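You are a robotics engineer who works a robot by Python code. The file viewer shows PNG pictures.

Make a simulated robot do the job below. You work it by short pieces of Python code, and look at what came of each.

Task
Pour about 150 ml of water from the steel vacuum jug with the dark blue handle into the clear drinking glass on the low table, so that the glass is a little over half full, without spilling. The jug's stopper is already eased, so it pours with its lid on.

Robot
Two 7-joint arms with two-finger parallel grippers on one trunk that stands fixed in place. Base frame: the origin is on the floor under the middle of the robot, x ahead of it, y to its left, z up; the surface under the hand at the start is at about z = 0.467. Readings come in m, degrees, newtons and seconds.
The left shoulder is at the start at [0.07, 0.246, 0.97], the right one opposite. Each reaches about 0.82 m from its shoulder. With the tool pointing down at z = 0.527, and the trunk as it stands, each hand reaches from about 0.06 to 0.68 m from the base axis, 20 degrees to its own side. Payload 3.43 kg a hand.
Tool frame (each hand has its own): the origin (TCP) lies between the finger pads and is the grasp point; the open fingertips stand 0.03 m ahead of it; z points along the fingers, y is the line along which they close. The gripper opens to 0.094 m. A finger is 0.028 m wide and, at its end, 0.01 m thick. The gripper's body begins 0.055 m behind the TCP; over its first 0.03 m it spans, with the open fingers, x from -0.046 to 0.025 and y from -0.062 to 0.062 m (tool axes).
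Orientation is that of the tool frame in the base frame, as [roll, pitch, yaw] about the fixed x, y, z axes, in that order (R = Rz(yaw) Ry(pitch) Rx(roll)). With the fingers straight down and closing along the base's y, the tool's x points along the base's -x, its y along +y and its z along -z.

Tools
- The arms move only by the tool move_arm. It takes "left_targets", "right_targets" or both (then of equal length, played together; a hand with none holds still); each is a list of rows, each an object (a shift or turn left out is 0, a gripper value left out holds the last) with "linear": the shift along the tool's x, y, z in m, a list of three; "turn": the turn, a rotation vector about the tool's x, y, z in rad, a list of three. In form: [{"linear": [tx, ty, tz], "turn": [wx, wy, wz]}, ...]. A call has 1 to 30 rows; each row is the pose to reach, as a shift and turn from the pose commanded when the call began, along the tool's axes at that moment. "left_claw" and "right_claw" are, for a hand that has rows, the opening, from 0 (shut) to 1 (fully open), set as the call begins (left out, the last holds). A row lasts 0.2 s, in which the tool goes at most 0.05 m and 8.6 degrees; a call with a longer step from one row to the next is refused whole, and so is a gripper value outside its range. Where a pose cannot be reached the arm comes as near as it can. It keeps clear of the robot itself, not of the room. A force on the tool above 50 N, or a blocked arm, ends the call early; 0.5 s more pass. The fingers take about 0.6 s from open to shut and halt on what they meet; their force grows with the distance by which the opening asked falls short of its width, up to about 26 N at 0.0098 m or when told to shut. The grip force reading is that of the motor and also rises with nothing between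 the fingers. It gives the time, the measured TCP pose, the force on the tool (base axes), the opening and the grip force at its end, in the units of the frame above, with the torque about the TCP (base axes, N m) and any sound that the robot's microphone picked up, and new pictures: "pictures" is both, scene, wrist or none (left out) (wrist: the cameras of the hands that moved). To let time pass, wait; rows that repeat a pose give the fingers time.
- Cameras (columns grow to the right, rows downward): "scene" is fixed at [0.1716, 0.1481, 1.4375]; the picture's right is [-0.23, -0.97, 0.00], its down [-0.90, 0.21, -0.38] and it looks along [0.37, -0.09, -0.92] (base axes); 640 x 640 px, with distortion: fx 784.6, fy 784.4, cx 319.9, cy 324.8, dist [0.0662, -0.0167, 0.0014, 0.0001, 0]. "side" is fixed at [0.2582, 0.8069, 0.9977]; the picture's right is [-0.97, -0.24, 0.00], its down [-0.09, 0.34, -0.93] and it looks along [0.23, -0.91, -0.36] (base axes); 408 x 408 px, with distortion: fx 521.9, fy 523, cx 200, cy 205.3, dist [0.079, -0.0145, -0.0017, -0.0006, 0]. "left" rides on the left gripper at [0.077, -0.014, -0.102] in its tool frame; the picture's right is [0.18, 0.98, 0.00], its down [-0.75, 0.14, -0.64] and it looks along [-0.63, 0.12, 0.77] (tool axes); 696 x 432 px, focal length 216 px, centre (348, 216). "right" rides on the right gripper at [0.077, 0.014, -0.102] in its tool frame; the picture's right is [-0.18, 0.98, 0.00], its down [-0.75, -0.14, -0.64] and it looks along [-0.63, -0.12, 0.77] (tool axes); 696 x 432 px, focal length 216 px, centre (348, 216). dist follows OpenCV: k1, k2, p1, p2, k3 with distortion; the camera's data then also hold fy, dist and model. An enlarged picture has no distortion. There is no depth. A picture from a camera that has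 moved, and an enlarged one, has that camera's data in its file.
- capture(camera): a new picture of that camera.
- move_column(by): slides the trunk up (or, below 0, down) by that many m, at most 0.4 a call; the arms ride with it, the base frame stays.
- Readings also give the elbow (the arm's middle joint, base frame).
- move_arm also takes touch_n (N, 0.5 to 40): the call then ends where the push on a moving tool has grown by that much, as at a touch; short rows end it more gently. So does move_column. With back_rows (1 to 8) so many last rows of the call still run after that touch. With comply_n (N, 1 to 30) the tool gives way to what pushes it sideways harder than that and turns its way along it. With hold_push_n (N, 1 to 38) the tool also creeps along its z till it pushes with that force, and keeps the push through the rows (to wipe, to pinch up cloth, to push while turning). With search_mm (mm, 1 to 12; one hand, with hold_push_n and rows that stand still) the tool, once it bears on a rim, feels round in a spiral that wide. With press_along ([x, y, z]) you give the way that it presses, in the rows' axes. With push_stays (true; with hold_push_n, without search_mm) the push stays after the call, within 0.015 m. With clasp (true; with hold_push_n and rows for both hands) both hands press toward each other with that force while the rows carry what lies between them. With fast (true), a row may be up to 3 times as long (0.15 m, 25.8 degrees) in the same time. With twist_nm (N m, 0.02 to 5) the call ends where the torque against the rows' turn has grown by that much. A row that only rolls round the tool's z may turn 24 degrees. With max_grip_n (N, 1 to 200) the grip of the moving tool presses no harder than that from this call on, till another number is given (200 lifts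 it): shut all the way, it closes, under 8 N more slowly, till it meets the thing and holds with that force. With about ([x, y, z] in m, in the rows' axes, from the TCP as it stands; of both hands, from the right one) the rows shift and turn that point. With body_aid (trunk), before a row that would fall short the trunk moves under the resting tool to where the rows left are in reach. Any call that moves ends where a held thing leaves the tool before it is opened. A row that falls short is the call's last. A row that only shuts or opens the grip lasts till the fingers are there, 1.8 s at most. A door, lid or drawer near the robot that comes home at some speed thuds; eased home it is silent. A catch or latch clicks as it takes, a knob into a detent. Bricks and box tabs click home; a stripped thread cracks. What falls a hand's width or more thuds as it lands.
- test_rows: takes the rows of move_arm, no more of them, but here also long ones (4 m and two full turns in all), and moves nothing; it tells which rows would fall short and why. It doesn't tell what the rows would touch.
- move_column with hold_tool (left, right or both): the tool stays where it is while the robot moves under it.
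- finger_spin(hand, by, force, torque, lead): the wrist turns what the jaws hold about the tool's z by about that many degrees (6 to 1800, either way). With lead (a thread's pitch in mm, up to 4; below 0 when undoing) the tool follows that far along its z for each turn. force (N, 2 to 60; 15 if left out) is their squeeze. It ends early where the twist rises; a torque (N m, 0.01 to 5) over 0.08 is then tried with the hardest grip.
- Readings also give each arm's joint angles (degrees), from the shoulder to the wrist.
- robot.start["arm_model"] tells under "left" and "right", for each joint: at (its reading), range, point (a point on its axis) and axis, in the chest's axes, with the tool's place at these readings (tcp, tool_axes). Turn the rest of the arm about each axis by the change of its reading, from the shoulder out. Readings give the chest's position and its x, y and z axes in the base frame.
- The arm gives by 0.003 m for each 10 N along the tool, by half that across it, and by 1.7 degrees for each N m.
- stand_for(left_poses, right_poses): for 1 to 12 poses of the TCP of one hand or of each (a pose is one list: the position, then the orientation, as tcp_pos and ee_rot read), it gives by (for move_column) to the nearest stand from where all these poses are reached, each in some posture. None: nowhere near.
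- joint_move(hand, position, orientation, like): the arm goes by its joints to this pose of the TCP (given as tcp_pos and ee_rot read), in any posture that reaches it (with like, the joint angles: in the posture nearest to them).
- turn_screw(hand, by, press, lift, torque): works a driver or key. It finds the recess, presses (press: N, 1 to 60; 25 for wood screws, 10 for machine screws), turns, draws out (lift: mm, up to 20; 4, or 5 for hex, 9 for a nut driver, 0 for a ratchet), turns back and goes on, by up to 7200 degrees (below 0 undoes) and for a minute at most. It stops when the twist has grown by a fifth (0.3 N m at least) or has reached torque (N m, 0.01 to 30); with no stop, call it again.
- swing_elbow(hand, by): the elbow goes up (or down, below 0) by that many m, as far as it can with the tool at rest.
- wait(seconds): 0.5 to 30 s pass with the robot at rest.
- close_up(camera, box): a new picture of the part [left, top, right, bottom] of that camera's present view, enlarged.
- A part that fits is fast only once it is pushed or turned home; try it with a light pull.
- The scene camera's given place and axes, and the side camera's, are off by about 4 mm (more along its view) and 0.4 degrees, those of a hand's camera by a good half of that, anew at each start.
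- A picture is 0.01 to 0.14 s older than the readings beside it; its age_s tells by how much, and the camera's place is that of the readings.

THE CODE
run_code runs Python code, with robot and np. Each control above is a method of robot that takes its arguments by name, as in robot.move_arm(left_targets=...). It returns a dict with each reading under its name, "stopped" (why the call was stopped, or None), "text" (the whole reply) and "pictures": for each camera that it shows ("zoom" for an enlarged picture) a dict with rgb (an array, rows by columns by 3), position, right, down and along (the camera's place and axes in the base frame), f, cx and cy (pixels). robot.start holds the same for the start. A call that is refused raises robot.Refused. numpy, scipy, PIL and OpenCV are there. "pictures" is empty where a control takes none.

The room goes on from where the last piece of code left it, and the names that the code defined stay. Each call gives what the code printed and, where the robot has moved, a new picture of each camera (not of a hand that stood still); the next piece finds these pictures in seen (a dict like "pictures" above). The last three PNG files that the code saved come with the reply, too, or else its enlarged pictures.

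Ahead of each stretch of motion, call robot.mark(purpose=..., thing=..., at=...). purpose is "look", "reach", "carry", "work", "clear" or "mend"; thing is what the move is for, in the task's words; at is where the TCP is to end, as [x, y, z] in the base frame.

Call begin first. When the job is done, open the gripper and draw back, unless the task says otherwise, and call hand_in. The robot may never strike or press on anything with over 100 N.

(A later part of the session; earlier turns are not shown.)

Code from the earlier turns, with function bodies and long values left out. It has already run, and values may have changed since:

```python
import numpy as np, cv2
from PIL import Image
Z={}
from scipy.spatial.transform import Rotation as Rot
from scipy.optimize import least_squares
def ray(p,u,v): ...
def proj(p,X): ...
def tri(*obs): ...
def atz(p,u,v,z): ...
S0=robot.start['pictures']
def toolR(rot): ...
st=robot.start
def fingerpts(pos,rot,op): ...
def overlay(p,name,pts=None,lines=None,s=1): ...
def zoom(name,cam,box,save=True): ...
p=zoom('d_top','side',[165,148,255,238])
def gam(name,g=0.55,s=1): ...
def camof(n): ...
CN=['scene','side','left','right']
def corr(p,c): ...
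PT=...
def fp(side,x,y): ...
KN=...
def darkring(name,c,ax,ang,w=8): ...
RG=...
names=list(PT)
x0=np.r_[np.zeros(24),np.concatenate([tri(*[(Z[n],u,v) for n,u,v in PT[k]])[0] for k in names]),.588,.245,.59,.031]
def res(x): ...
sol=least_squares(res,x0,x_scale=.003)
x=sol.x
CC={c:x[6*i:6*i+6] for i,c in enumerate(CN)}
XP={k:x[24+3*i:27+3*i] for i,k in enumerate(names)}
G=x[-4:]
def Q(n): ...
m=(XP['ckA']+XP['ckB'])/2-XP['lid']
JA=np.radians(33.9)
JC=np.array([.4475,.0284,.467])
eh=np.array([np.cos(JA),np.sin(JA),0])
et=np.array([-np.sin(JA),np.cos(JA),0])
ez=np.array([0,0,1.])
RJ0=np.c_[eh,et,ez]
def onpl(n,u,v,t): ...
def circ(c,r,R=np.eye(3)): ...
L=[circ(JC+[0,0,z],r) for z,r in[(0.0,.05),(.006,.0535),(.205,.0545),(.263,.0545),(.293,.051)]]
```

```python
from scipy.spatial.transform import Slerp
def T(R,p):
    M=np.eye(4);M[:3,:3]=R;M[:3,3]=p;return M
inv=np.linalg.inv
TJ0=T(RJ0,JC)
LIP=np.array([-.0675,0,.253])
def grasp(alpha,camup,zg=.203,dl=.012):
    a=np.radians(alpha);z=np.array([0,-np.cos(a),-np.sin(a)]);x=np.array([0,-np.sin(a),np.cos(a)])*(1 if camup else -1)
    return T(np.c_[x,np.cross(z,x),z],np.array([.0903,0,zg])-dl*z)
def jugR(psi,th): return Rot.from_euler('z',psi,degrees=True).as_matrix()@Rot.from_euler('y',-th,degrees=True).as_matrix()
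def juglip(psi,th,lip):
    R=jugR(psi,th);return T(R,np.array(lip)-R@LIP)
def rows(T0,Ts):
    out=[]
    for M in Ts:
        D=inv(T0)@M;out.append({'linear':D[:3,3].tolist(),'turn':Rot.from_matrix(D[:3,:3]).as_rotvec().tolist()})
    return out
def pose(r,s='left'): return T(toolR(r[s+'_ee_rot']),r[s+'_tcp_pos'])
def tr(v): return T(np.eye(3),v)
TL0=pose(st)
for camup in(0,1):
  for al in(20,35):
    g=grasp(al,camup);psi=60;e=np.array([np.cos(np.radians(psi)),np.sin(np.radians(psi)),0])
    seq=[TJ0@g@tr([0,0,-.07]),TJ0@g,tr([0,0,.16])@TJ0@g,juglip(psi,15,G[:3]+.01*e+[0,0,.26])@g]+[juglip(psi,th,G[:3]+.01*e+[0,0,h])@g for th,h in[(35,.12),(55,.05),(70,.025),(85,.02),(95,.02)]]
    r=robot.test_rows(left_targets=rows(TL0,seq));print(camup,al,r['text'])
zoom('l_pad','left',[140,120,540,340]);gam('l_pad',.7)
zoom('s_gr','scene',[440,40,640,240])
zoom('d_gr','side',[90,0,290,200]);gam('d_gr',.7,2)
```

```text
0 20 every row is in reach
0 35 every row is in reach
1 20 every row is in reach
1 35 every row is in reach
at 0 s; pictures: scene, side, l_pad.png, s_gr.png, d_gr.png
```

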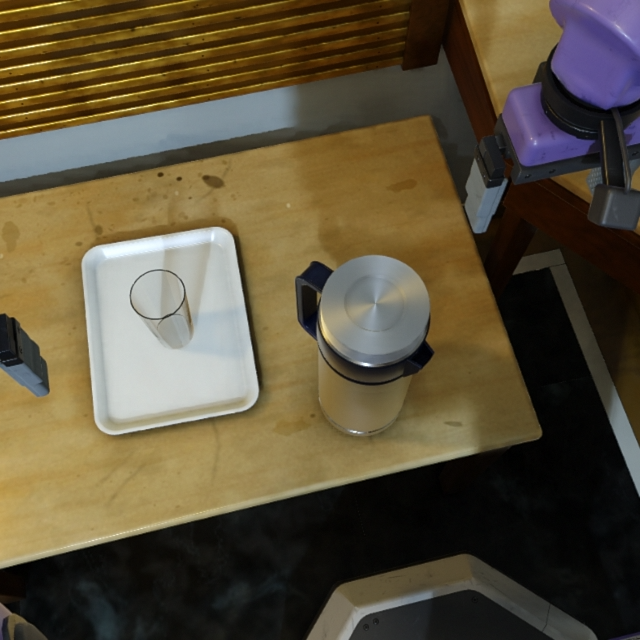

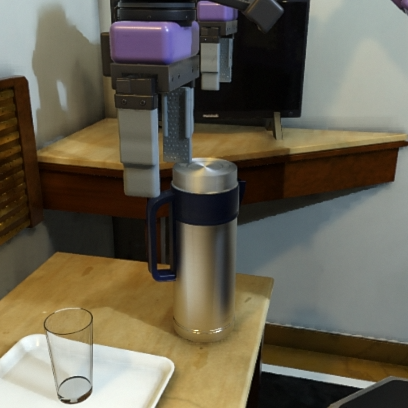

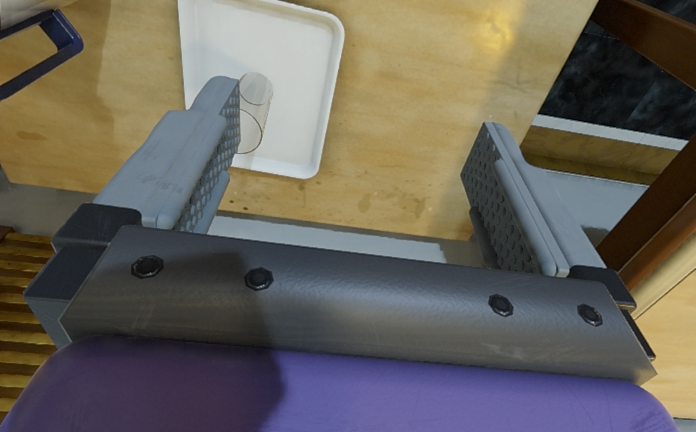

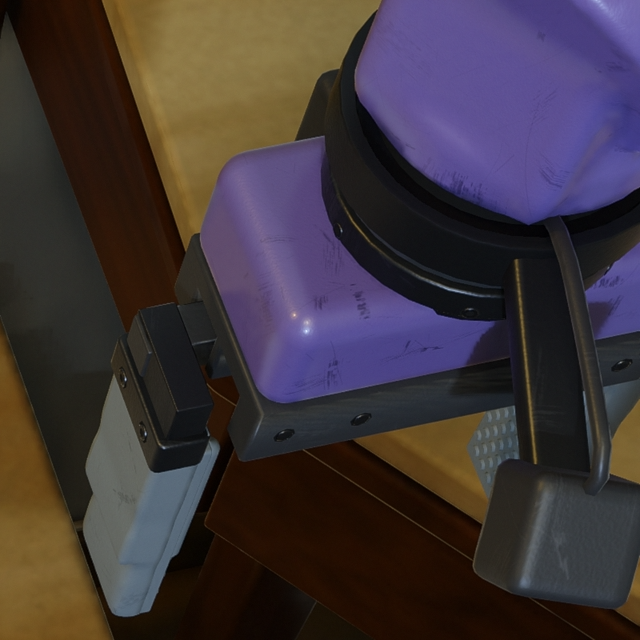

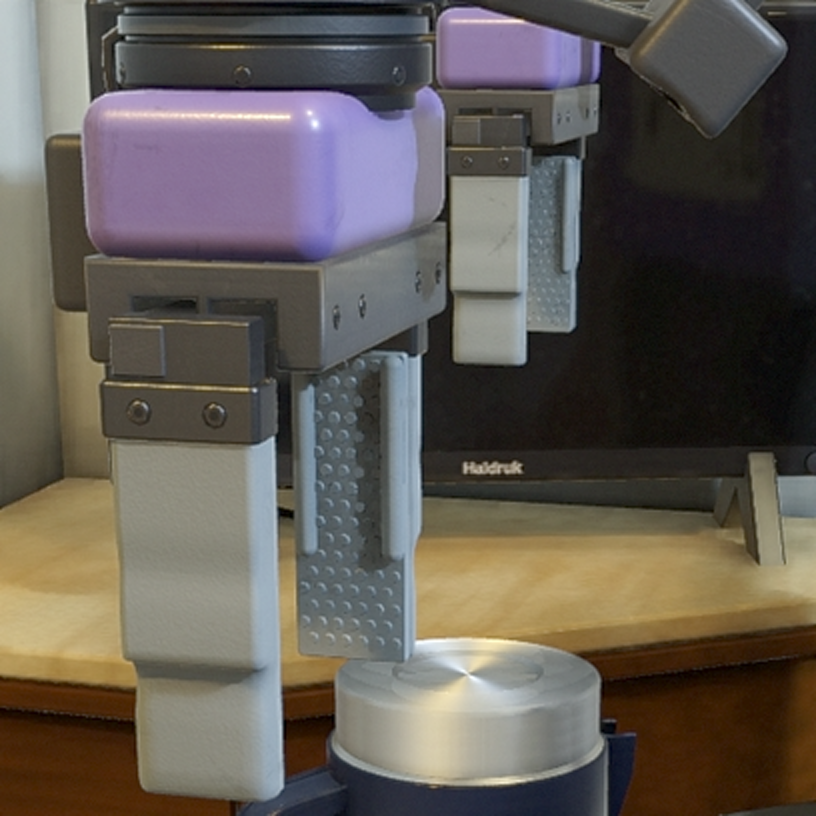

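```python
def ontool(n,u,v,xx):
    o,d=ray(Q(n),u,v);Ti=inv(TL0);o=Ti[:3,:3]@o+Ti[:3,3];d=Ti[:3,:3]@d;return o+d*(xx-o[0])/d[0]
for uv in[(123,226),(62,318),(600,281),(657,373)]:print('rail',ontool('l_pad',*uv,.0245))
for uv in[(238,78),(210,77),(168,112),(487,123),(500,125),(555,172),(497,160),(222,140)]:print('finger',uv,ontool('l_pad',*uv,.0135))
AM=st['arm_model']['left'];CH=np.array(st['chest position'])
def fk(q,ch=CH):
    M=np.eye(4);pts=[]
    for i in range(7):
        p=np.array(AM['point'][i]);a=np.array(AM['axis'][i]);a/=np.linalg.norm(a)
        pts.append(M[:3,:3]@p+M[:3,3]+ch)
        R=Rot.from_rotvec(a*np.radians(q[i]-AM['at'][i])).as_matrix();M=M@T(R,p-R@p)
    return tr(ch)@M@T(np.array(AM['tool_axes']).T,AM['tcp']),np.array(pts)
lo,hi=np.array(AM['range']).T
def ik(M,q0):
    def f(q):
        F,_=fk(q);return np.r_[(F[:3,3]-M[:3,3])*1000,Rot.from_matrix(F[:3,:3].T@M[:3,:3]).as_rotvec()*200,(q-q0)*.05,(q-(lo+hi)/2)*.006]
    return least_squares(f,np.clip(q0,lo+.01,hi-.01),bounds=(lo,hi)).x
def interp(A,B,s):
    return T(A[:3,:3]@Rot.from_rotvec(s*Rot.from_matrix(A[:3,:3].T@B[:3,:3]).as_rotvec()).as_matrix(),A[:3,3]*(1-s)+B[:3,3]*s)
for camup in(0,1):
    g=grasp(32,camup);psi=60;e=np.array([np.cos(np.radians(psi)),np.sin(np.radians(psi)),0])
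    seq=[TJ0@g@tr([0,0,-.07]),TJ0@g,tr([0,0,.16])@TJ0@g,juglip(psi,15,G[:3]+.01*e+[0,0,.26])@g]+[juglip(psi,th,G[:3]+.01*e+[0,0,h])@g for th,h in[(35,.12),(55,.05),(70,.025),(85,.02)]]
    q=np.array(AM['at']);A=TL0;print('camup',camup)
    for B in seq:
        for s in np.linspace(0,1,9)[1:]: q=ik(interp(A,B,s),q)
        A=B;F,P=fk(q);print(q.round(0),'tcp',B[:3,3].round(3),'elbow',P[3].round(2),'wrist',P[5].round(2))
for camup in (0,1):
  for al,dl in[(20,.012),(30,.012),(33,.014),(36,.014),(40,.015)]:
    g=grasp(al,camup,dl=dl)
    P=np.array([[x,y,-.055,1] for x in(-.025,.025) for y in np.linspace(-.049,.049,9)]+[[-.046,y,-.055,1] for y in(-.025,.025)])@g.T
    print(camup,al,dl,'clear',(np.hypot(P[:,0],P[:,1])-.0555).min().round(4))
```

```text
rail [ 0.0245 -0.045  -0.0566]
rail [ 0.0245 -0.0447 -0.0743]
rail [ 0.0245  0.046  -0.056 ]
rail [ 0.0245  0.0465 -0.0744]
finger (238, 78) [ 0.0135 -0.0474  0.0307]
finger (210, 77) [ 0.0135 -0.0565  0.0277]
finger (168, 112) [ 0.0135 -0.0605 -0.0001]
finger (487, 123) [0.0135 0.0493 0.0282]
finger (500, 125) [0.0135 0.0548 0.0283]
finger (555, 172) [0.0135 0.0662 0.    ]
finger (497, 160) [0.0135 0.0457 0.0019]
finger (222, 140) [ 0.0135 -0.0417 -0.0105]
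camup 0
[108.  62.  41. 121. -13.   2. -87.] tcp [0.484 0.136 0.713] elbow [0.22 0.49 1.  ] wrist [0.39 0.27 0.81]
[ 93.  50.  53. 111. -19.   7. -82.] tcp [0.517 0.087 0.676] elbow [0.27 0.45 0.96] wrist [0.43 0.22 0.78]
[135.  46.  33. 122.  -5.  -1. -67.] tcp [0.517 0.087 0.836] elbow [0.24 0.44 1.1 ] wrist [0.43 0.22 0.94]
[137.  58.  21.  88. -11. -14. -68.] tcp [0.666 0.401 0.85 ] elbow [0.2  0.49 1.07] wrist [0.51 0.46 0.95]
[122.  59.  26.  93. -32.  14. -82.] tcp [0.661 0.393 0.767] elbow [0.22 0.49 1.03] wrist [0.49 0.42 0.85]
[ 121.   50.   18.  100.  -39.   43. -100.] tcp [0.647 0.368 0.746] elbow [0.25 0.46 1.04] wrist [0.47 0.38 0.8 ]
[ 121.   43.   14.  105.  -42.   63. -116.] tcp [0.632 0.341 0.75 ] elbow [0.27 0.44 1.06] wrist [0.44 0.34 0.78]
[ 120.   34.   11.  110.  -44.   84. -132.] tcp [0.613 0.309 0.765] elbow [0.3  0.4  1.07] wrist [0.42 0.3  0.77]
camup 1
[130.  30.  10. 121. 114. -36.   8.] tcp [0.484 0.136 0.713] elbow [0.28 0.39 1.11] wrist [0.39 0.27 0.81]
[116.  26.  21. 111. 122. -32.   1.] tcp [0.517 0.087 0.676] elbow [0.32 0.36 1.06] wrist [0.43 0.22 0.78]
[142.  36.  24. 122.  92. -11.  28.] tcp [0.517 0.087 0.836] elbow [0.24 0.41 1.15] wrist [0.43 0.22 0.94]
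[142.  38.  -2.  88.  72. -24.  54.] tcp [0.666 0.401 0.85 ] elbow [0.23 0.42 1.13] wrist [0.51 0.46 0.95]
[98. 70. 61. 93. 22. 13. 28.] tcp [0.661 0.393 0.767] elbow [0.19 0.51 0.97] wrist [0.49 0.42 0.85]
[ 80.  71.  75. 100. -23.  31.  40.] tcp [0.647 0.368 0.746] elbow [0.19 0.51 0.94] wrist [0.47 0.38 0.8 ]
[ 79.  69.  73. 105. -39.  47.  32.] tcp [0.632 0.341 0.75 ] elbow [0.2  0.51 0.94] wrist [0.44 0.34 0.78]
[ 79.  67.  69. 110. -51.  63.  19.] tcp [0.613 0.309 0.765] elbow [0.21 0.5  0.93] wrist [0.42 0.3  0.77]
0 20 0.012 clear 0.0128
0 30 0.012 clear 0.006
0 33 0.014 clear 0.005
0 36 0.014 clear 0.0028
0 40 0.015 clear 0.0003
1 20 0.012 clear 0.0128
1 30 0.012 clear 0.006
1 33 0.014 clear 0.005
1 36 0.014 clear 0.0028
1 40 0.015 clear 0.0003
at 0 s; pictures: none, as the robot has not moved
```

```python
g=grasp(20,0,zg=.204,dl=.017);TG=TJ0@g
CMD=TL0.copy()
def ease(n):
    t=np.arange(1,n+1)/n;return (1-np.cos(np.pi*t))/2
def brief(r):
    print({k:r[k] for k in r if k.startswith('left') or k in('t','stopped','chest position') or 'sound' in k})
def go(Ts,show=True,**kw):
    global CMD,last
    r=robot.move_arm(left_targets=rows(CMD,Ts),**kw);last=r
    CMD=Ts[-1].copy() if not r['stopped'] else pose(r)
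    if show:
        brief(r);D=pose(r);print('err mm',((D[:3,3]-CMD[:3,3])*1000).round(1),'deg',np.degrees(Rot.from_matrix(D[:3,:3]@CMD[:3,:3].T).as_rotvec()).round(2))
    return r
def bez(P,s):
    P=[np.array(p,float) for p in P]
    while len(P)>1:P=[a*(1-s)+b*s for a,b in zip(P,P[1:])]
    return P[0]
PRE=TG@tr([0,0,-.04])
path=[]
for s in ease(18):
    M=interp(TL0,PRE,s);M[:3,3]=bez([TL0[:3,3],PRE[:3,3]-.12*PRE[:3,2],PRE[:3,3]],s);path.append(M)
print(robot.test_rows(left_targets=rows(CMD,path))['text'])
robot.mark(purpose='reach',thing='the dark blue handle of the steel vacuum jug',at=TG[:3,3].tolist())
r=go(path,left_claw=.027/.094)
print(r['text'])
def zoomat(name,cam,X,half,save=True):
    u,v=proj(corr(S0[cam],CC[cam]),X)[0];H,W=S0[cam]['rgb'].shape[:2]
    u=np.clip(u,half,W-half);v=np.clip(v,half,H-half)
    return zoom(name,cam,[u-half,v-half,u+half,v+half],save)
zoomat('s_a','scene',TG[:3,3],60);zoom('l_a','left',[230,110,430,235]);gam('l_a',.6)
```

```text
every row is in reach
{'stopped': None, 't': 4.0, 'left_tcp_pos': [0.4916, 0.1242, 0.6896], 'left_ee_rot': [-179.8, 69.7, 123.8], 'left_force': [0.0, -0.7, 0.5], 'left_moment': [0.01, -0.02, 0.0], 'left_opening': 0.0267, 'left_grasp_force': 0.1, 'left_joint angles': [49.7, 66.8, 97.5, 114.8, -34.5, -4.8, -82.2], 'left_elbow': [0.1801, 0.4991, 0.8803], "left joints allow a turn about the tool's z of": [130.0, -350.0], 'chest position': [0.0008, 0.0006, 0.9698]}
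err mm [-1.   1.  -0.9] deg [ 0.21  0.22 -0.29]
t: 4.0
left_tcp_pos: [0.4916, 0.1242, 0.6896]
left_ee_rot: [-179.8, 69.7, 123.8]
left_force: [0.0, -0.7, 0.5]
left_moment: [0.01, -0.02, 0.0]
left_opening: 0.0267
left_grasp_force: 0.1
left_joint angles: [49.7, 66.8, 97.5, 114.8, -34.5, -4.8, -82.2]
left_elbow: [0.1801, 0.4991, 0.8803]
right_tcp_pos: [0.4587, -0.1034, 0.9001]
right_ee_rot: [179.9, 0.0, -179.9]
right_force: [-0.7, 0.4, 0.5]
right_moment: [0.01, 0.0, -0.04]
right_opening: 0.0941
right_grasp_force: 0.1
right_joint angles: [131.2, 32.9, 62.6, 104.6, 93.2, 96.3, -148.6]
right_elbow: [0.2716, -0.3803, 1.1285]
left joints allow a turn about the tool's z of: [130.0, -350.0]
trunk travel left (down, up): [-0.55, 0.29]
chest position: [0.0008, 0.0006, 0.9698]
chest axes: [[1.0, 0.0001, -0.0002], [-0.0001, 1.0, -0.0001], [0.0002, 0.0001, 1.0]]
at 4 s; pictures: scene, left, side, s_a.png, l_a.png
```

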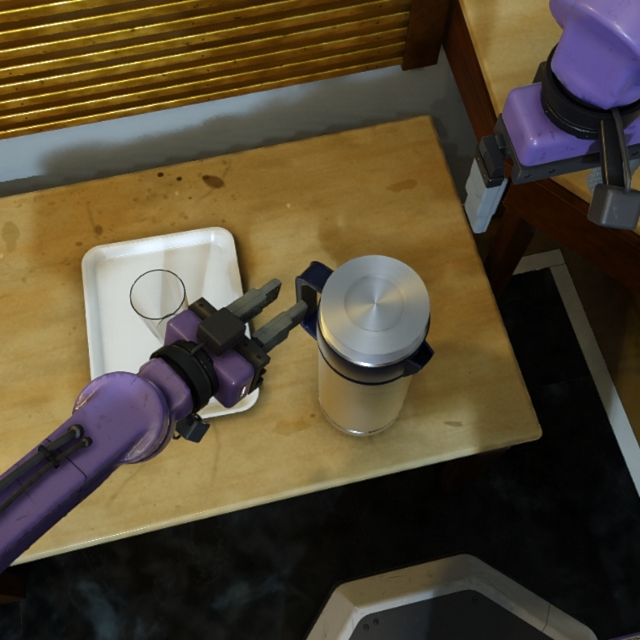

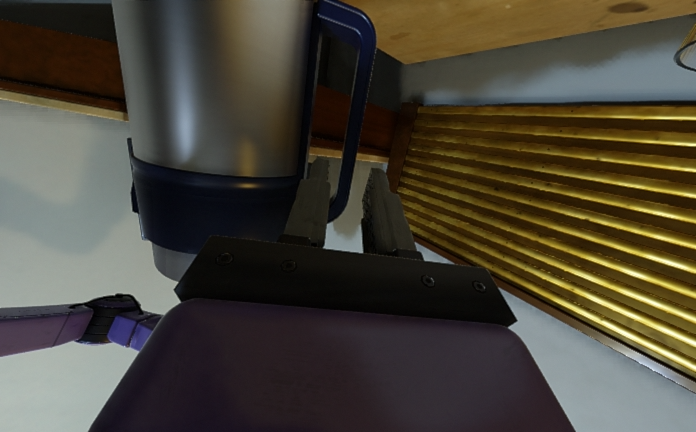

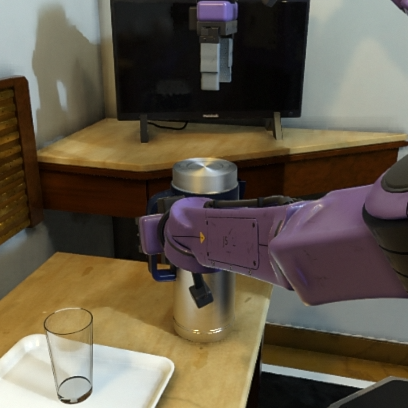

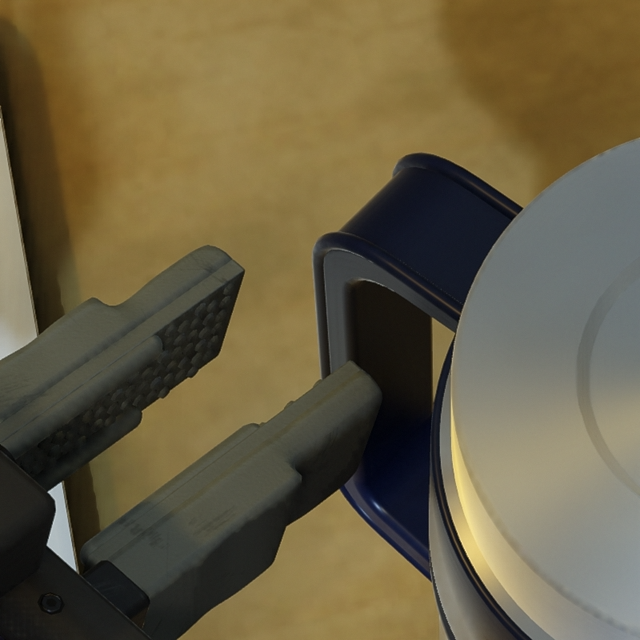

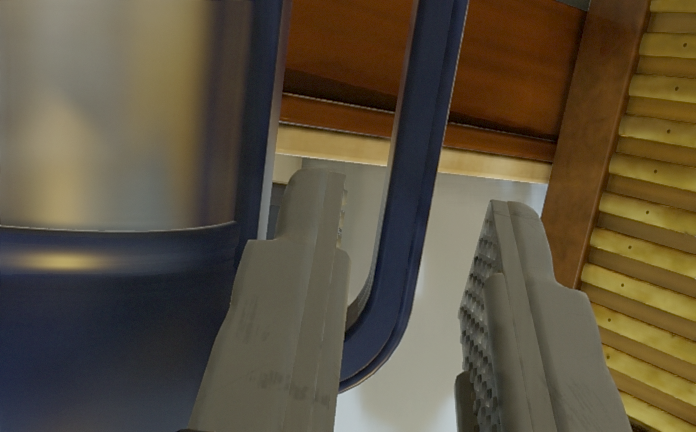

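```python
TM=pose(last)
def W(Tj,P): return (np.c_[np.atleast_2d(P),np.ones(len(np.atleast_2d(P)))]@Tj.T)[:,:3]
HL=[[[.0856,.011,.125],[.0856,.011,.228]],[[.095,.0125,.125],[.095,.0125,.228]],[[.059,.01,.12],[.059,.01,.245]],[[.0856,-.011,.125],[.0856,-.011,.228]],[[.059,-.01,.12],[.059,-.01,.245]]]
F=fingerpts(last['left_tcp_pos'],last['left_ee_rot'],last['left_opening'])[:8]
for n in('s_a','l_a'):
    q=Q(n);q['rgb']=(255*(q['rgb']/255.)**.6).astype(np.uint8);overlay(q,n,F,[W(TJ0,l) for l in HL])
print(W(inv(TJ0),F))
r=robot.capture(camera='side');print(r.keys())
```

```text
[[0.0765 0.022  0.2253]
 [0.0665 0.022  0.2254]
 [0.0765 0.0317 0.1991]
 [0.0665 0.0318 0.1991]
 [0.1032 0.0219 0.2253]
 [0.1132 0.0218 0.2253]
 [0.1032 0.0316 0.199 ]
 [0.1132 0.0315 0.199 ]]
dict_keys(['stopped', 'text', 'taken', 'pictures'])
at 4 s; pictures: s_a.png, l_a.png
```

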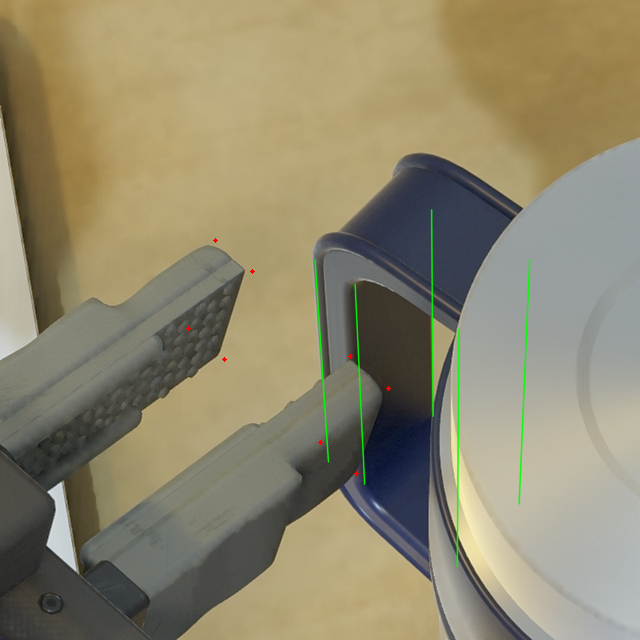

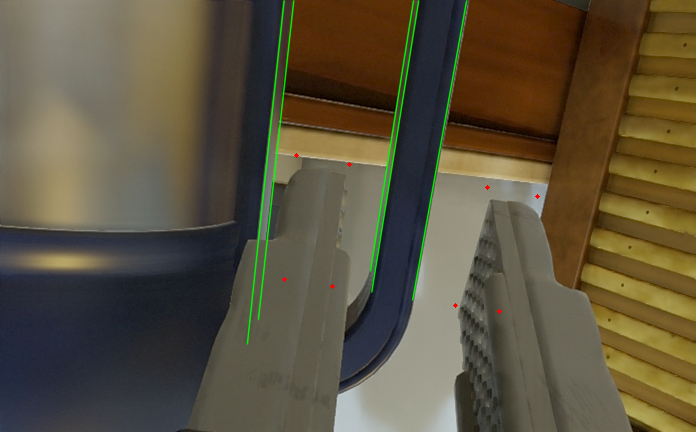

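```python
g=grasp(20,0,zg=.205,dl=.013);TG=TJ0@g
A=CMD.copy()
r=go([interp(A,TG,s) for s in ease(6)])
if not r['stopped'] and np.linalg.norm(r['left_force'])<4:
    r=go([CMD.copy()],left_claw=0)
zoomat('s_a','scene',W(TJ0,[.01,0,.25])[0],85);zoom('l_a','left',[230,110,430,235])
for n in('s_a','l_a'):
    q=Q(n);q['rgb']=(255*(q['rgb']/255.)**.6).astype(np.uint8);overlay(q,n,np.array([XP['lid'],XP['ckA'],XP['ckB']]),[W(TJ0,l) for l in HL])
```

```text
{'stopped': None, 't': 5.6, 'left_tcp_pos': [0.5137, 0.0898, 0.6765], 'left_ee_rot': [-179.9, 69.7, 123.8], 'left_force': [-0.4, -0.3, 0.0], 'left_moment': [-0.02, -0.01, -0.02], 'left_opening': 0.0267, 'left_grasp_force': 0.0, 'left_joint angles': [55.7, 58.2, 91.1, 108.7, -35.8, -1.2, -81.2], 'left_elbow': [0.2154, 0.4752, 0.8705], "left joints allow a turn about the tool's z of": [140.0, -360.0], 'chest position': [0.0007, 0.0005, 0.9698]}
err mm [-1.9  0.9  0.1] deg [ 0.23  0.2  -0.19]
{'stopped': None, 't': 6.2, 'left_tcp_pos': [0.5136, 0.0897, 0.6765], 'left_ee_rot': [-179.8, 69.7, 123.8], 'left_force': [-0.1, 0.1, -0.5], 'left_mean force': [0.02, 0.04, 0.19], 'left_moment': [0.0, 0.0, -0.02], 'left_opening': 0.0128, 'left_grasp_force': 25.9, 'left_joint angles': [55.7, 58.2, 91.0, 108.7, -35.8, -1.2, -81.1], 'left_elbow': [0.2154, 0.4752, 0.8705], "left joints allow a turn about the tool's z of": [140.0, -360.0], 'chest position': [0.0006, 0.0005, 0.9698]}
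err mm [-2.   0.8  0.1] deg [ 0.21  0.22 -0.29]
at 6 s; pictures: scene, left, side, s_a.png, l_a.png
```

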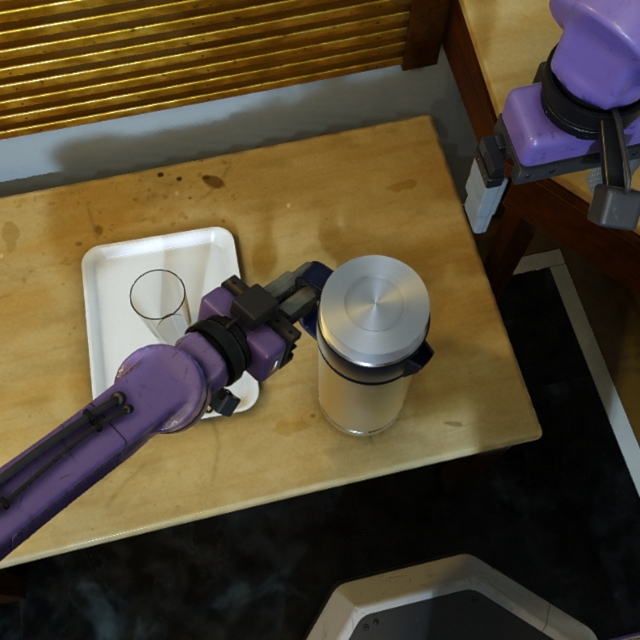

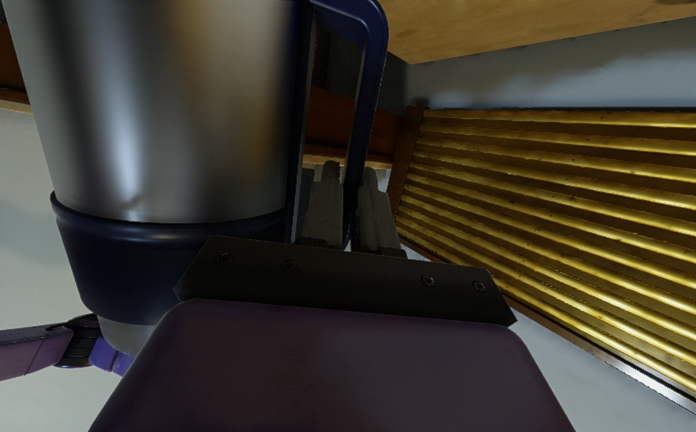

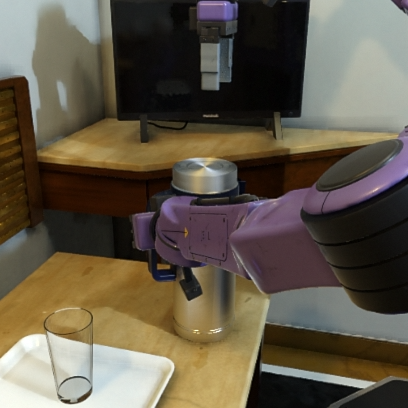

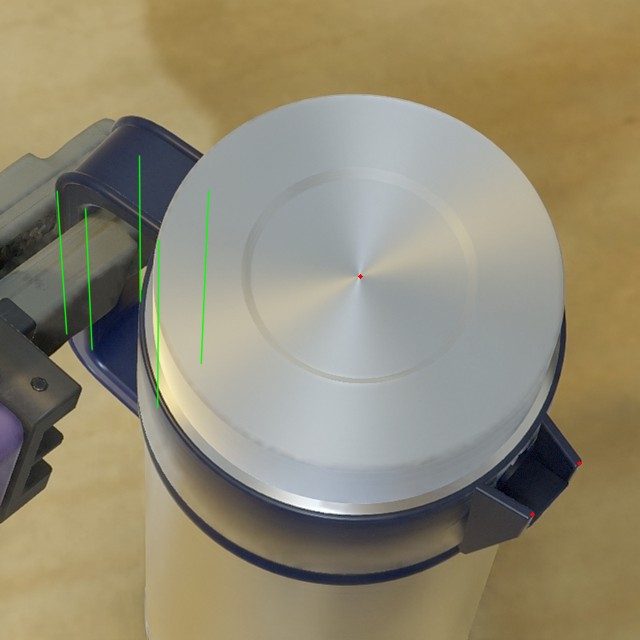

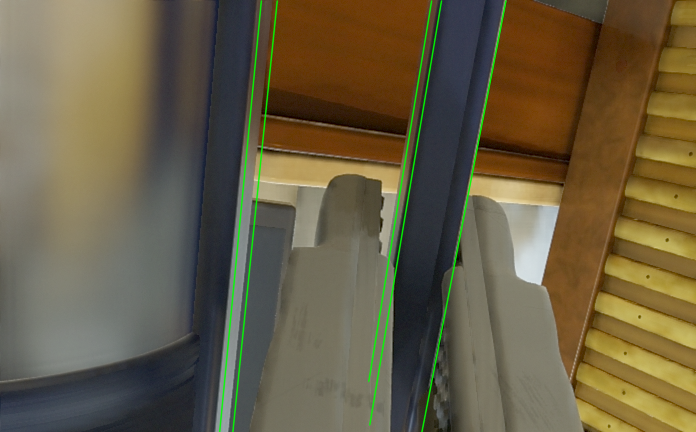

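```python
TM=pose(last);GM=inv(TJ0)@TM;print(GM)
print('bar in tool',W(inv(GM),[[h,t,z] for h in(.0856,.0945) for t in(.011,-.011) for z in(.195,.222)]))
zoom('l_b','left',[305,150,395,206]);gam('l_b',.5)
zoom('l_c','left',[305,185,395,241]);gam('l_c',.5)
zoomat('s_b','scene',TM[:3,3]+[0,0,.01],28);gam('s_b',.5)
```

```text
[[ 0.0006  1.     -0.0051  0.0891]
 [ 0.3469 -0.005  -0.9379  0.014 ]
 [-0.9379 -0.0012 -0.3469  0.2095]
 [ 0.      0.      0.      1.    ]]
bar in tool [[ 0.0126 -0.0034  0.0079]
 [-0.0128 -0.0035 -0.0015]
 [ 0.0049 -0.0033  0.0285]
 [-0.0204 -0.0033  0.0191]
 [ 0.0126  0.0055  0.0078]
 [-0.0128  0.0054 -0.0015]
 [ 0.0049  0.0056  0.0285]
 [-0.0204  0.0056  0.0191]]
at 6 s; pictures: l_b.png, l_c.png, s_b.png
```

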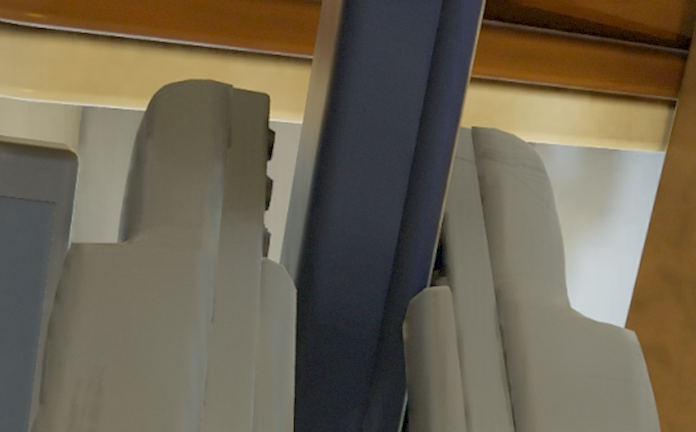

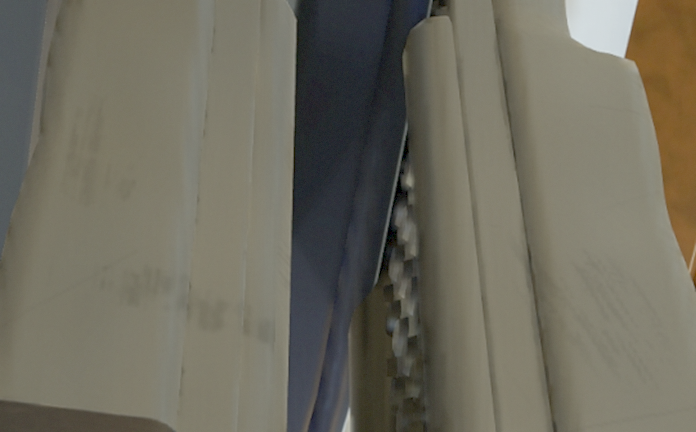

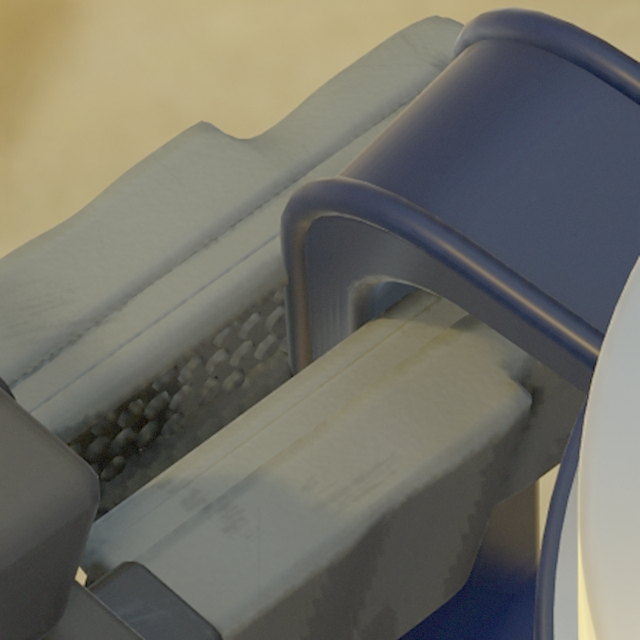

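```python
def ontool(n,u,v,xx,TT):
    o,d=ray(Q(n),u,v);Ti=inv(TT);o=Ti[:3,:3]@o+Ti[:3,3];d=Ti[:3,:3]@d;return o+d*(xx-o[0])/d[0]
print(ontool('l_b',266,258,.0132,TM),ontool('l_b',296,290,.0105,TM),ontool('l_b',268,93,.0132,TM))
TG=CMD@tr([0,0,-.0055]);TG[:3,3]+=.0005*eh
robot.mark(purpose='reach',thing='the dark blue handle of the steel vacuum jug',at=TG[:3,3].tolist())
A=CMD.copy()
r=go([A,A,interp(A,TG,.5),TG],left_claw=.02/.094)
r=go([CMD.copy()],left_claw=0)
TM=pose(last);GM=inv(TJ0)@TM
print('bar in tool',W(inv(GM),[[.0895,t,z] for t in(.011,-.011) for z in(.193,.222)]))
zoom('l_b','left',[305,150,395,206]);gam('l_b',.5)
zoomat('s_b','scene',TM[:3,3]+[0,0,.01],28);gam('s_b',.5)
```

```text
[ 0.0132 -0.0066  0.0035] [ 0.0105 -0.004   0.0041] [ 0.0132 -0.0072  0.0297]
{'stopped': None, 't': 7.7, 'left_tcp_pos': [0.5114, 0.0936, 0.6791], 'left_ee_rot': [-179.8, 69.7, 123.8], 'left_force': [0.2, 0.0, -0.2], 'left_moment': [0.03, -0.03, 0.0], 'left_opening': 0.0198, 'left_grasp_force': 0.2, 'left_joint angles': [55.2, 59.3, 91.6, 109.5, -35.8, -1.6, -81.1], 'left_elbow': [0.2116, 0.4811, 0.8734], "left joints allow a turn about the tool's z of": [130.0, -360.0], 'chest position': [0.0007, 0.0006, 0.9698]}
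err mm [-1.8  0.1  0.8] deg [ 0.21  0.22 -0.29]
{'stopped': None, 't': 8.2, 'left_tcp_pos': [0.511, 0.0932, 0.6792], 'left_ee_rot': [-179.8, 69.8, 123.8], 'left_force': [-1.6, -0.6, 0.2], 'left_mean force': [-0.8, -0.69, 0.16], 'left_moment': [0.04, -0.03, -0.03], 'left_opening': 0.0129, 'left_grasp_force': 26.2, 'left_joint angles': [55.2, 59.3, 91.7, 109.5, -35.8, -1.6, -81.2], 'left_elbow': [0.2116, 0.4811, 0.8734], "left joints allow a turn about the tool's z of": [130.0, -360.0], 'chest position': [0.0006, 0.0005, 0.9698]}
err mm [-2.2 -0.3  0.9] deg [ 0.13  0.17 -0.29]
bar in tool [[ 0.0155  0.0007  0.0135]
 [-0.0117  0.0007  0.0035]
 [ 0.0079  0.0008  0.0342]
 [-0.0193  0.0008  0.0242]]
at 8 s; pictures: scene, left, side, l_b.png, s_b.png
```

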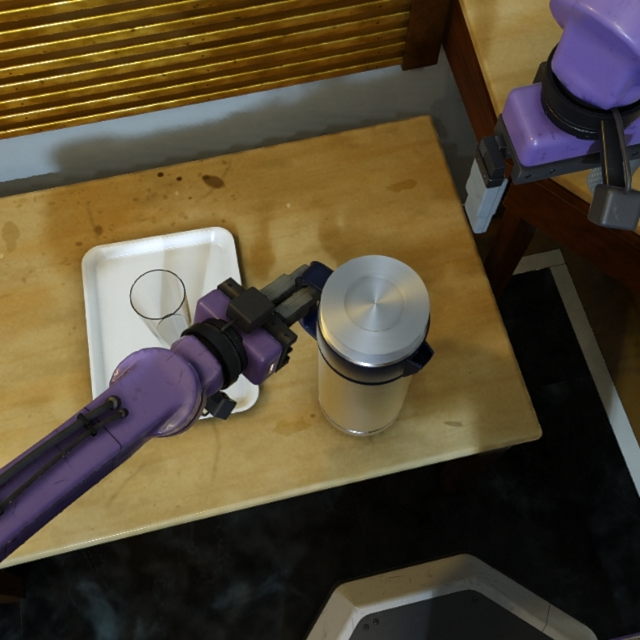

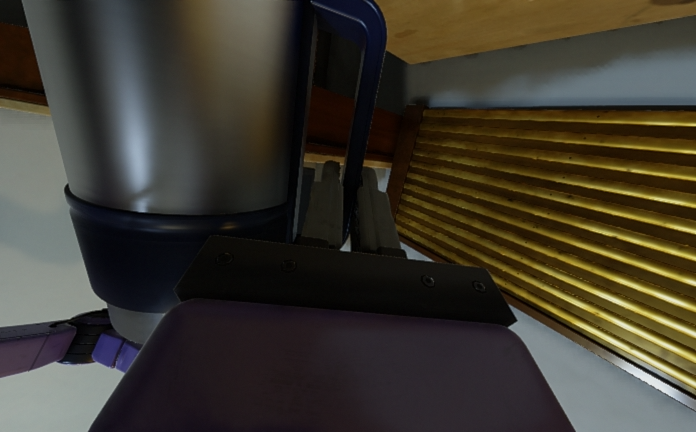

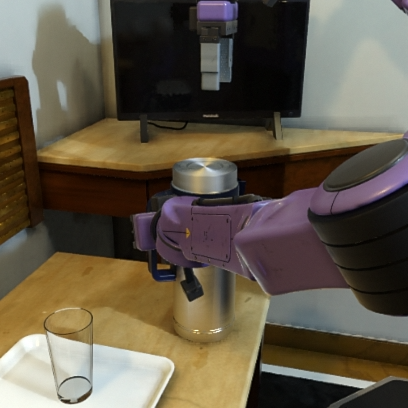

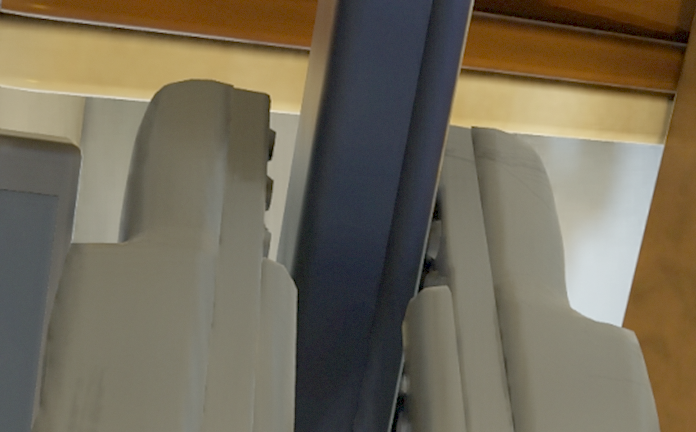

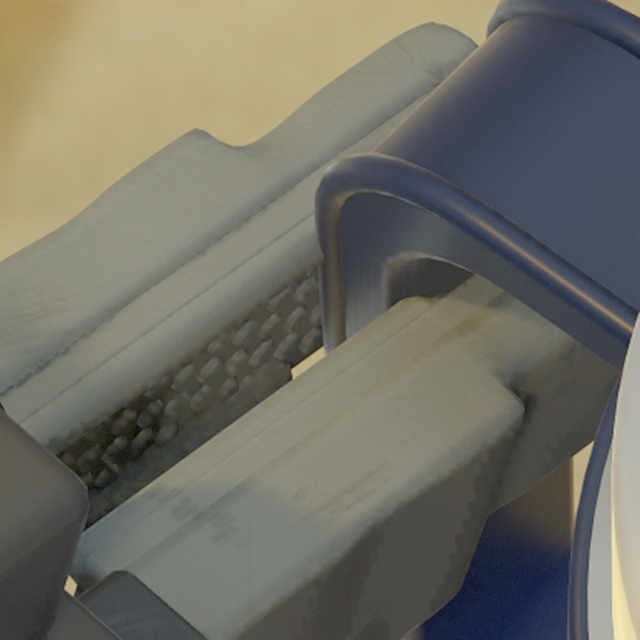

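```python
TGRASP=CMD.copy();TMG=pose(last)
Z['l_ref']=robot.capture(camera='left')['pictures']['left']
B=tr([0,0,.018])@CMD;A=CMD.copy()
robot.mark(purpose='carry',thing='the steel vacuum jug',at=B[:3,3].tolist())
r=go([interp(A,B,s) for s in ease(7)])
print(r['text'])
zoom('l_b','left',[305,150,395,206]);gam('l_b',.5)
zoomat('s_b','scene',pose(r)[:3,3]+[0,0,.01],28);gam('s_b',.5)
zoomat('d_b','side',JC+[0,0,.03],55);gam('d_b',.8,2)
```

```text
{'stopped': None, 't': 10.0, 'left_tcp_pos': [0.5132, 0.0962, 0.6942], 'left_ee_rot': [176.2, 69.7, 120.3], 'left_force': [0.8, 0.2, -12.3], 'left_moment': [0.5, -0.59, 0.06], 'left_opening': 0.0132, 'left_grasp_force': 26.3, 'left_joint angles': [61.6, 60.7, 86.5, 111.9, -35.8, 0.6, -80.4], 'left_elbow': [0.2151, 0.4837, 0.8898], "left joints allow a turn about the tool's z of": [220.0, -360.0], 'chest position': [0.0003, 0.0009, 0.9704]}
err mm [ 0.   2.7 -2.1] deg [ 0.95 -0.95 -0.03]
t: 10.0
left_tcp_pos: [0.5132, 0.0962, 0.6942]
left_ee_rot: [176.2, 69.7, 120.3]
left_force: [0.8, 0.2, -12.3]
left_moment: [0.5, -0.59, 0.06]
left_opening: 0.0132
left_grasp_force: 26.3
left_joint angles: [61.6, 60.7, 86.5, 111.9, -35.8, 0.6, -80.4]
left_elbow: [0.2151, 0.4837, 0.8898]
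right_tcp_pos: [0.4594, -0.1038, 0.8992]
right_ee_rot: [179.9, -0.1, -179.9]
right_force: [-0.7, -0.6, 0.0]
right_moment: [0.03, -0.01, 0.04]
right_opening: 0.0941
right_grasp_force: 0.0
right_joint angles: [131.2, 32.9, 62.6, 104.6, 93.2, 96.4, -148.6]
right_elbow: [0.2716, -0.3803, 1.1285]
left joints allow a turn about the tool's z of: [220.0, -360.0]
trunk travel left (down, up): [-0.55, 0.29]
chest position: [0.0003, 0.0009, 0.9704]
chest axes: [[1.0, 0.0001, -0.0013], [-0.0001, 1.0, -0.0002], [0.0013, 0.0002, 1.0]]
at 10 s; pictures: scene, left, side, l_b.png, s_b.png, d_b.png
```

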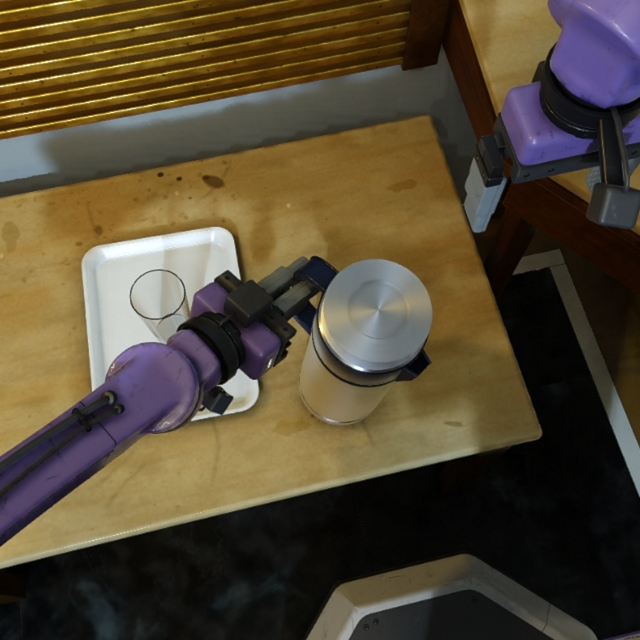

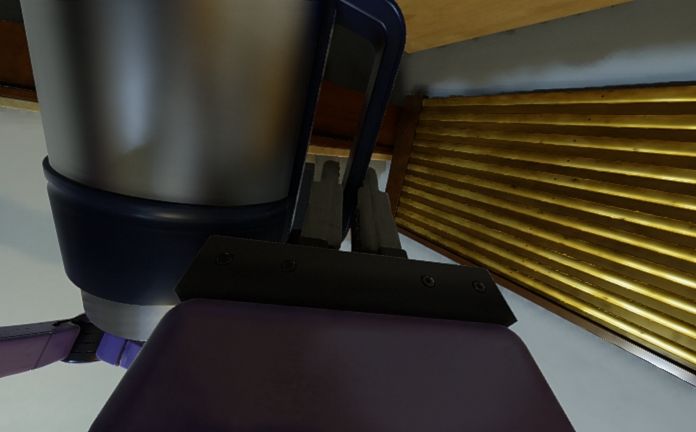

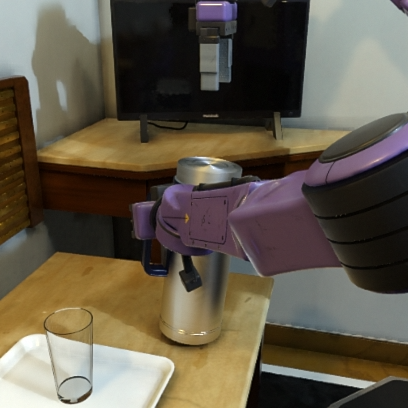

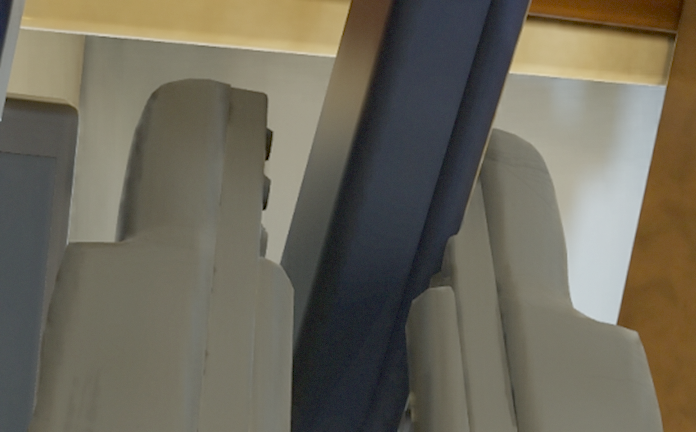

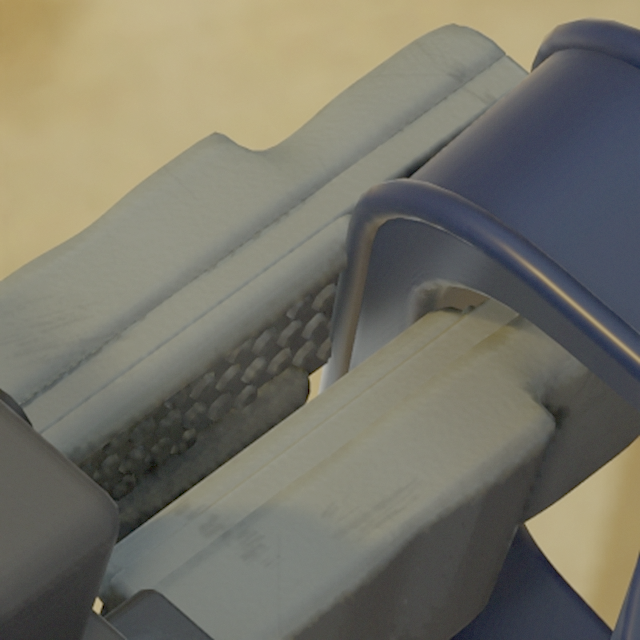

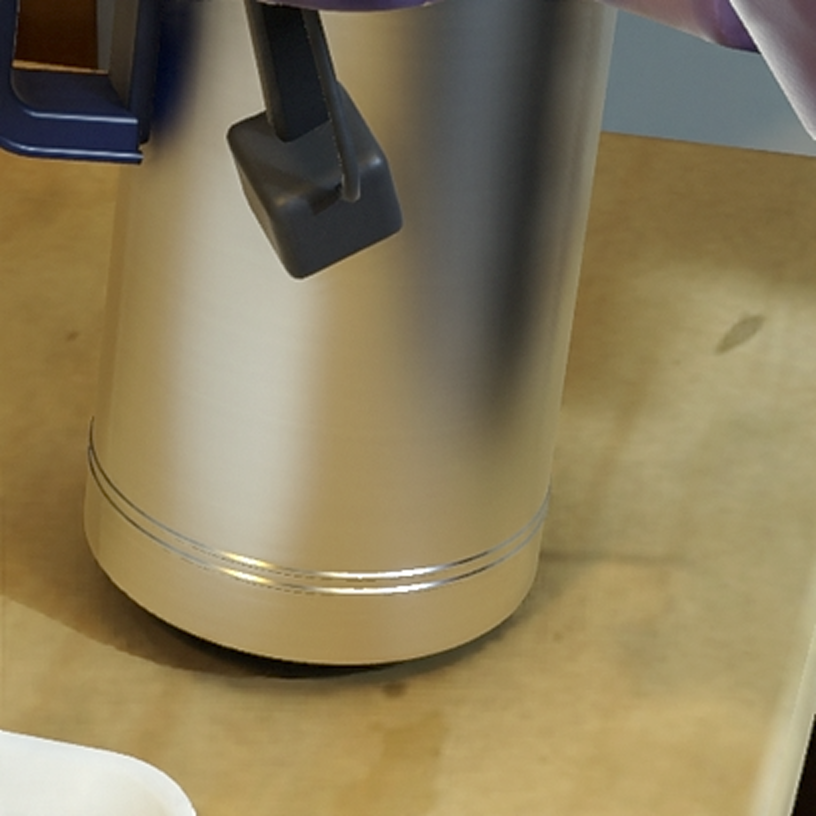

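```python
r=robot.wait(seconds=1.5);last=r;brief(r)
TM=pose(r)
zoomat('s_a','scene',W(TJ0,[.01,0,.2])[0],100);zoomat('d_a','side',JC+[0,0,.15],105);gam('d_a',1,2)
zoom('l_b2','left',[305,150,395,206]);gam('l_b2',.5)
```

```text
{'stopped': None, 't': 11.5, 'left_tcp_pos': [0.5128, 0.0948, 0.6962], 'left_ee_rot': [176.5, 69.7, 120.5], 'left_force': [0.0, -0.1, -11.1], 'left_mean force': [0.09, -0.27, -11.64], 'left_moment': [0.46, -0.6, 0.01], 'left_opening': 0.0134, 'left_grasp_force': 26.1, 'left_joint angles': [61.7, 60.6, 86.4, 111.9, -35.7, 0.6, -80.4], 'left_elbow': [0.2151, 0.4837, 0.8898], 'chest position': [0.0003, 0.0009, 0.9705]}
at 11 s; pictures: scene, side, s_a.png, d_a.png, l_b2.png
```

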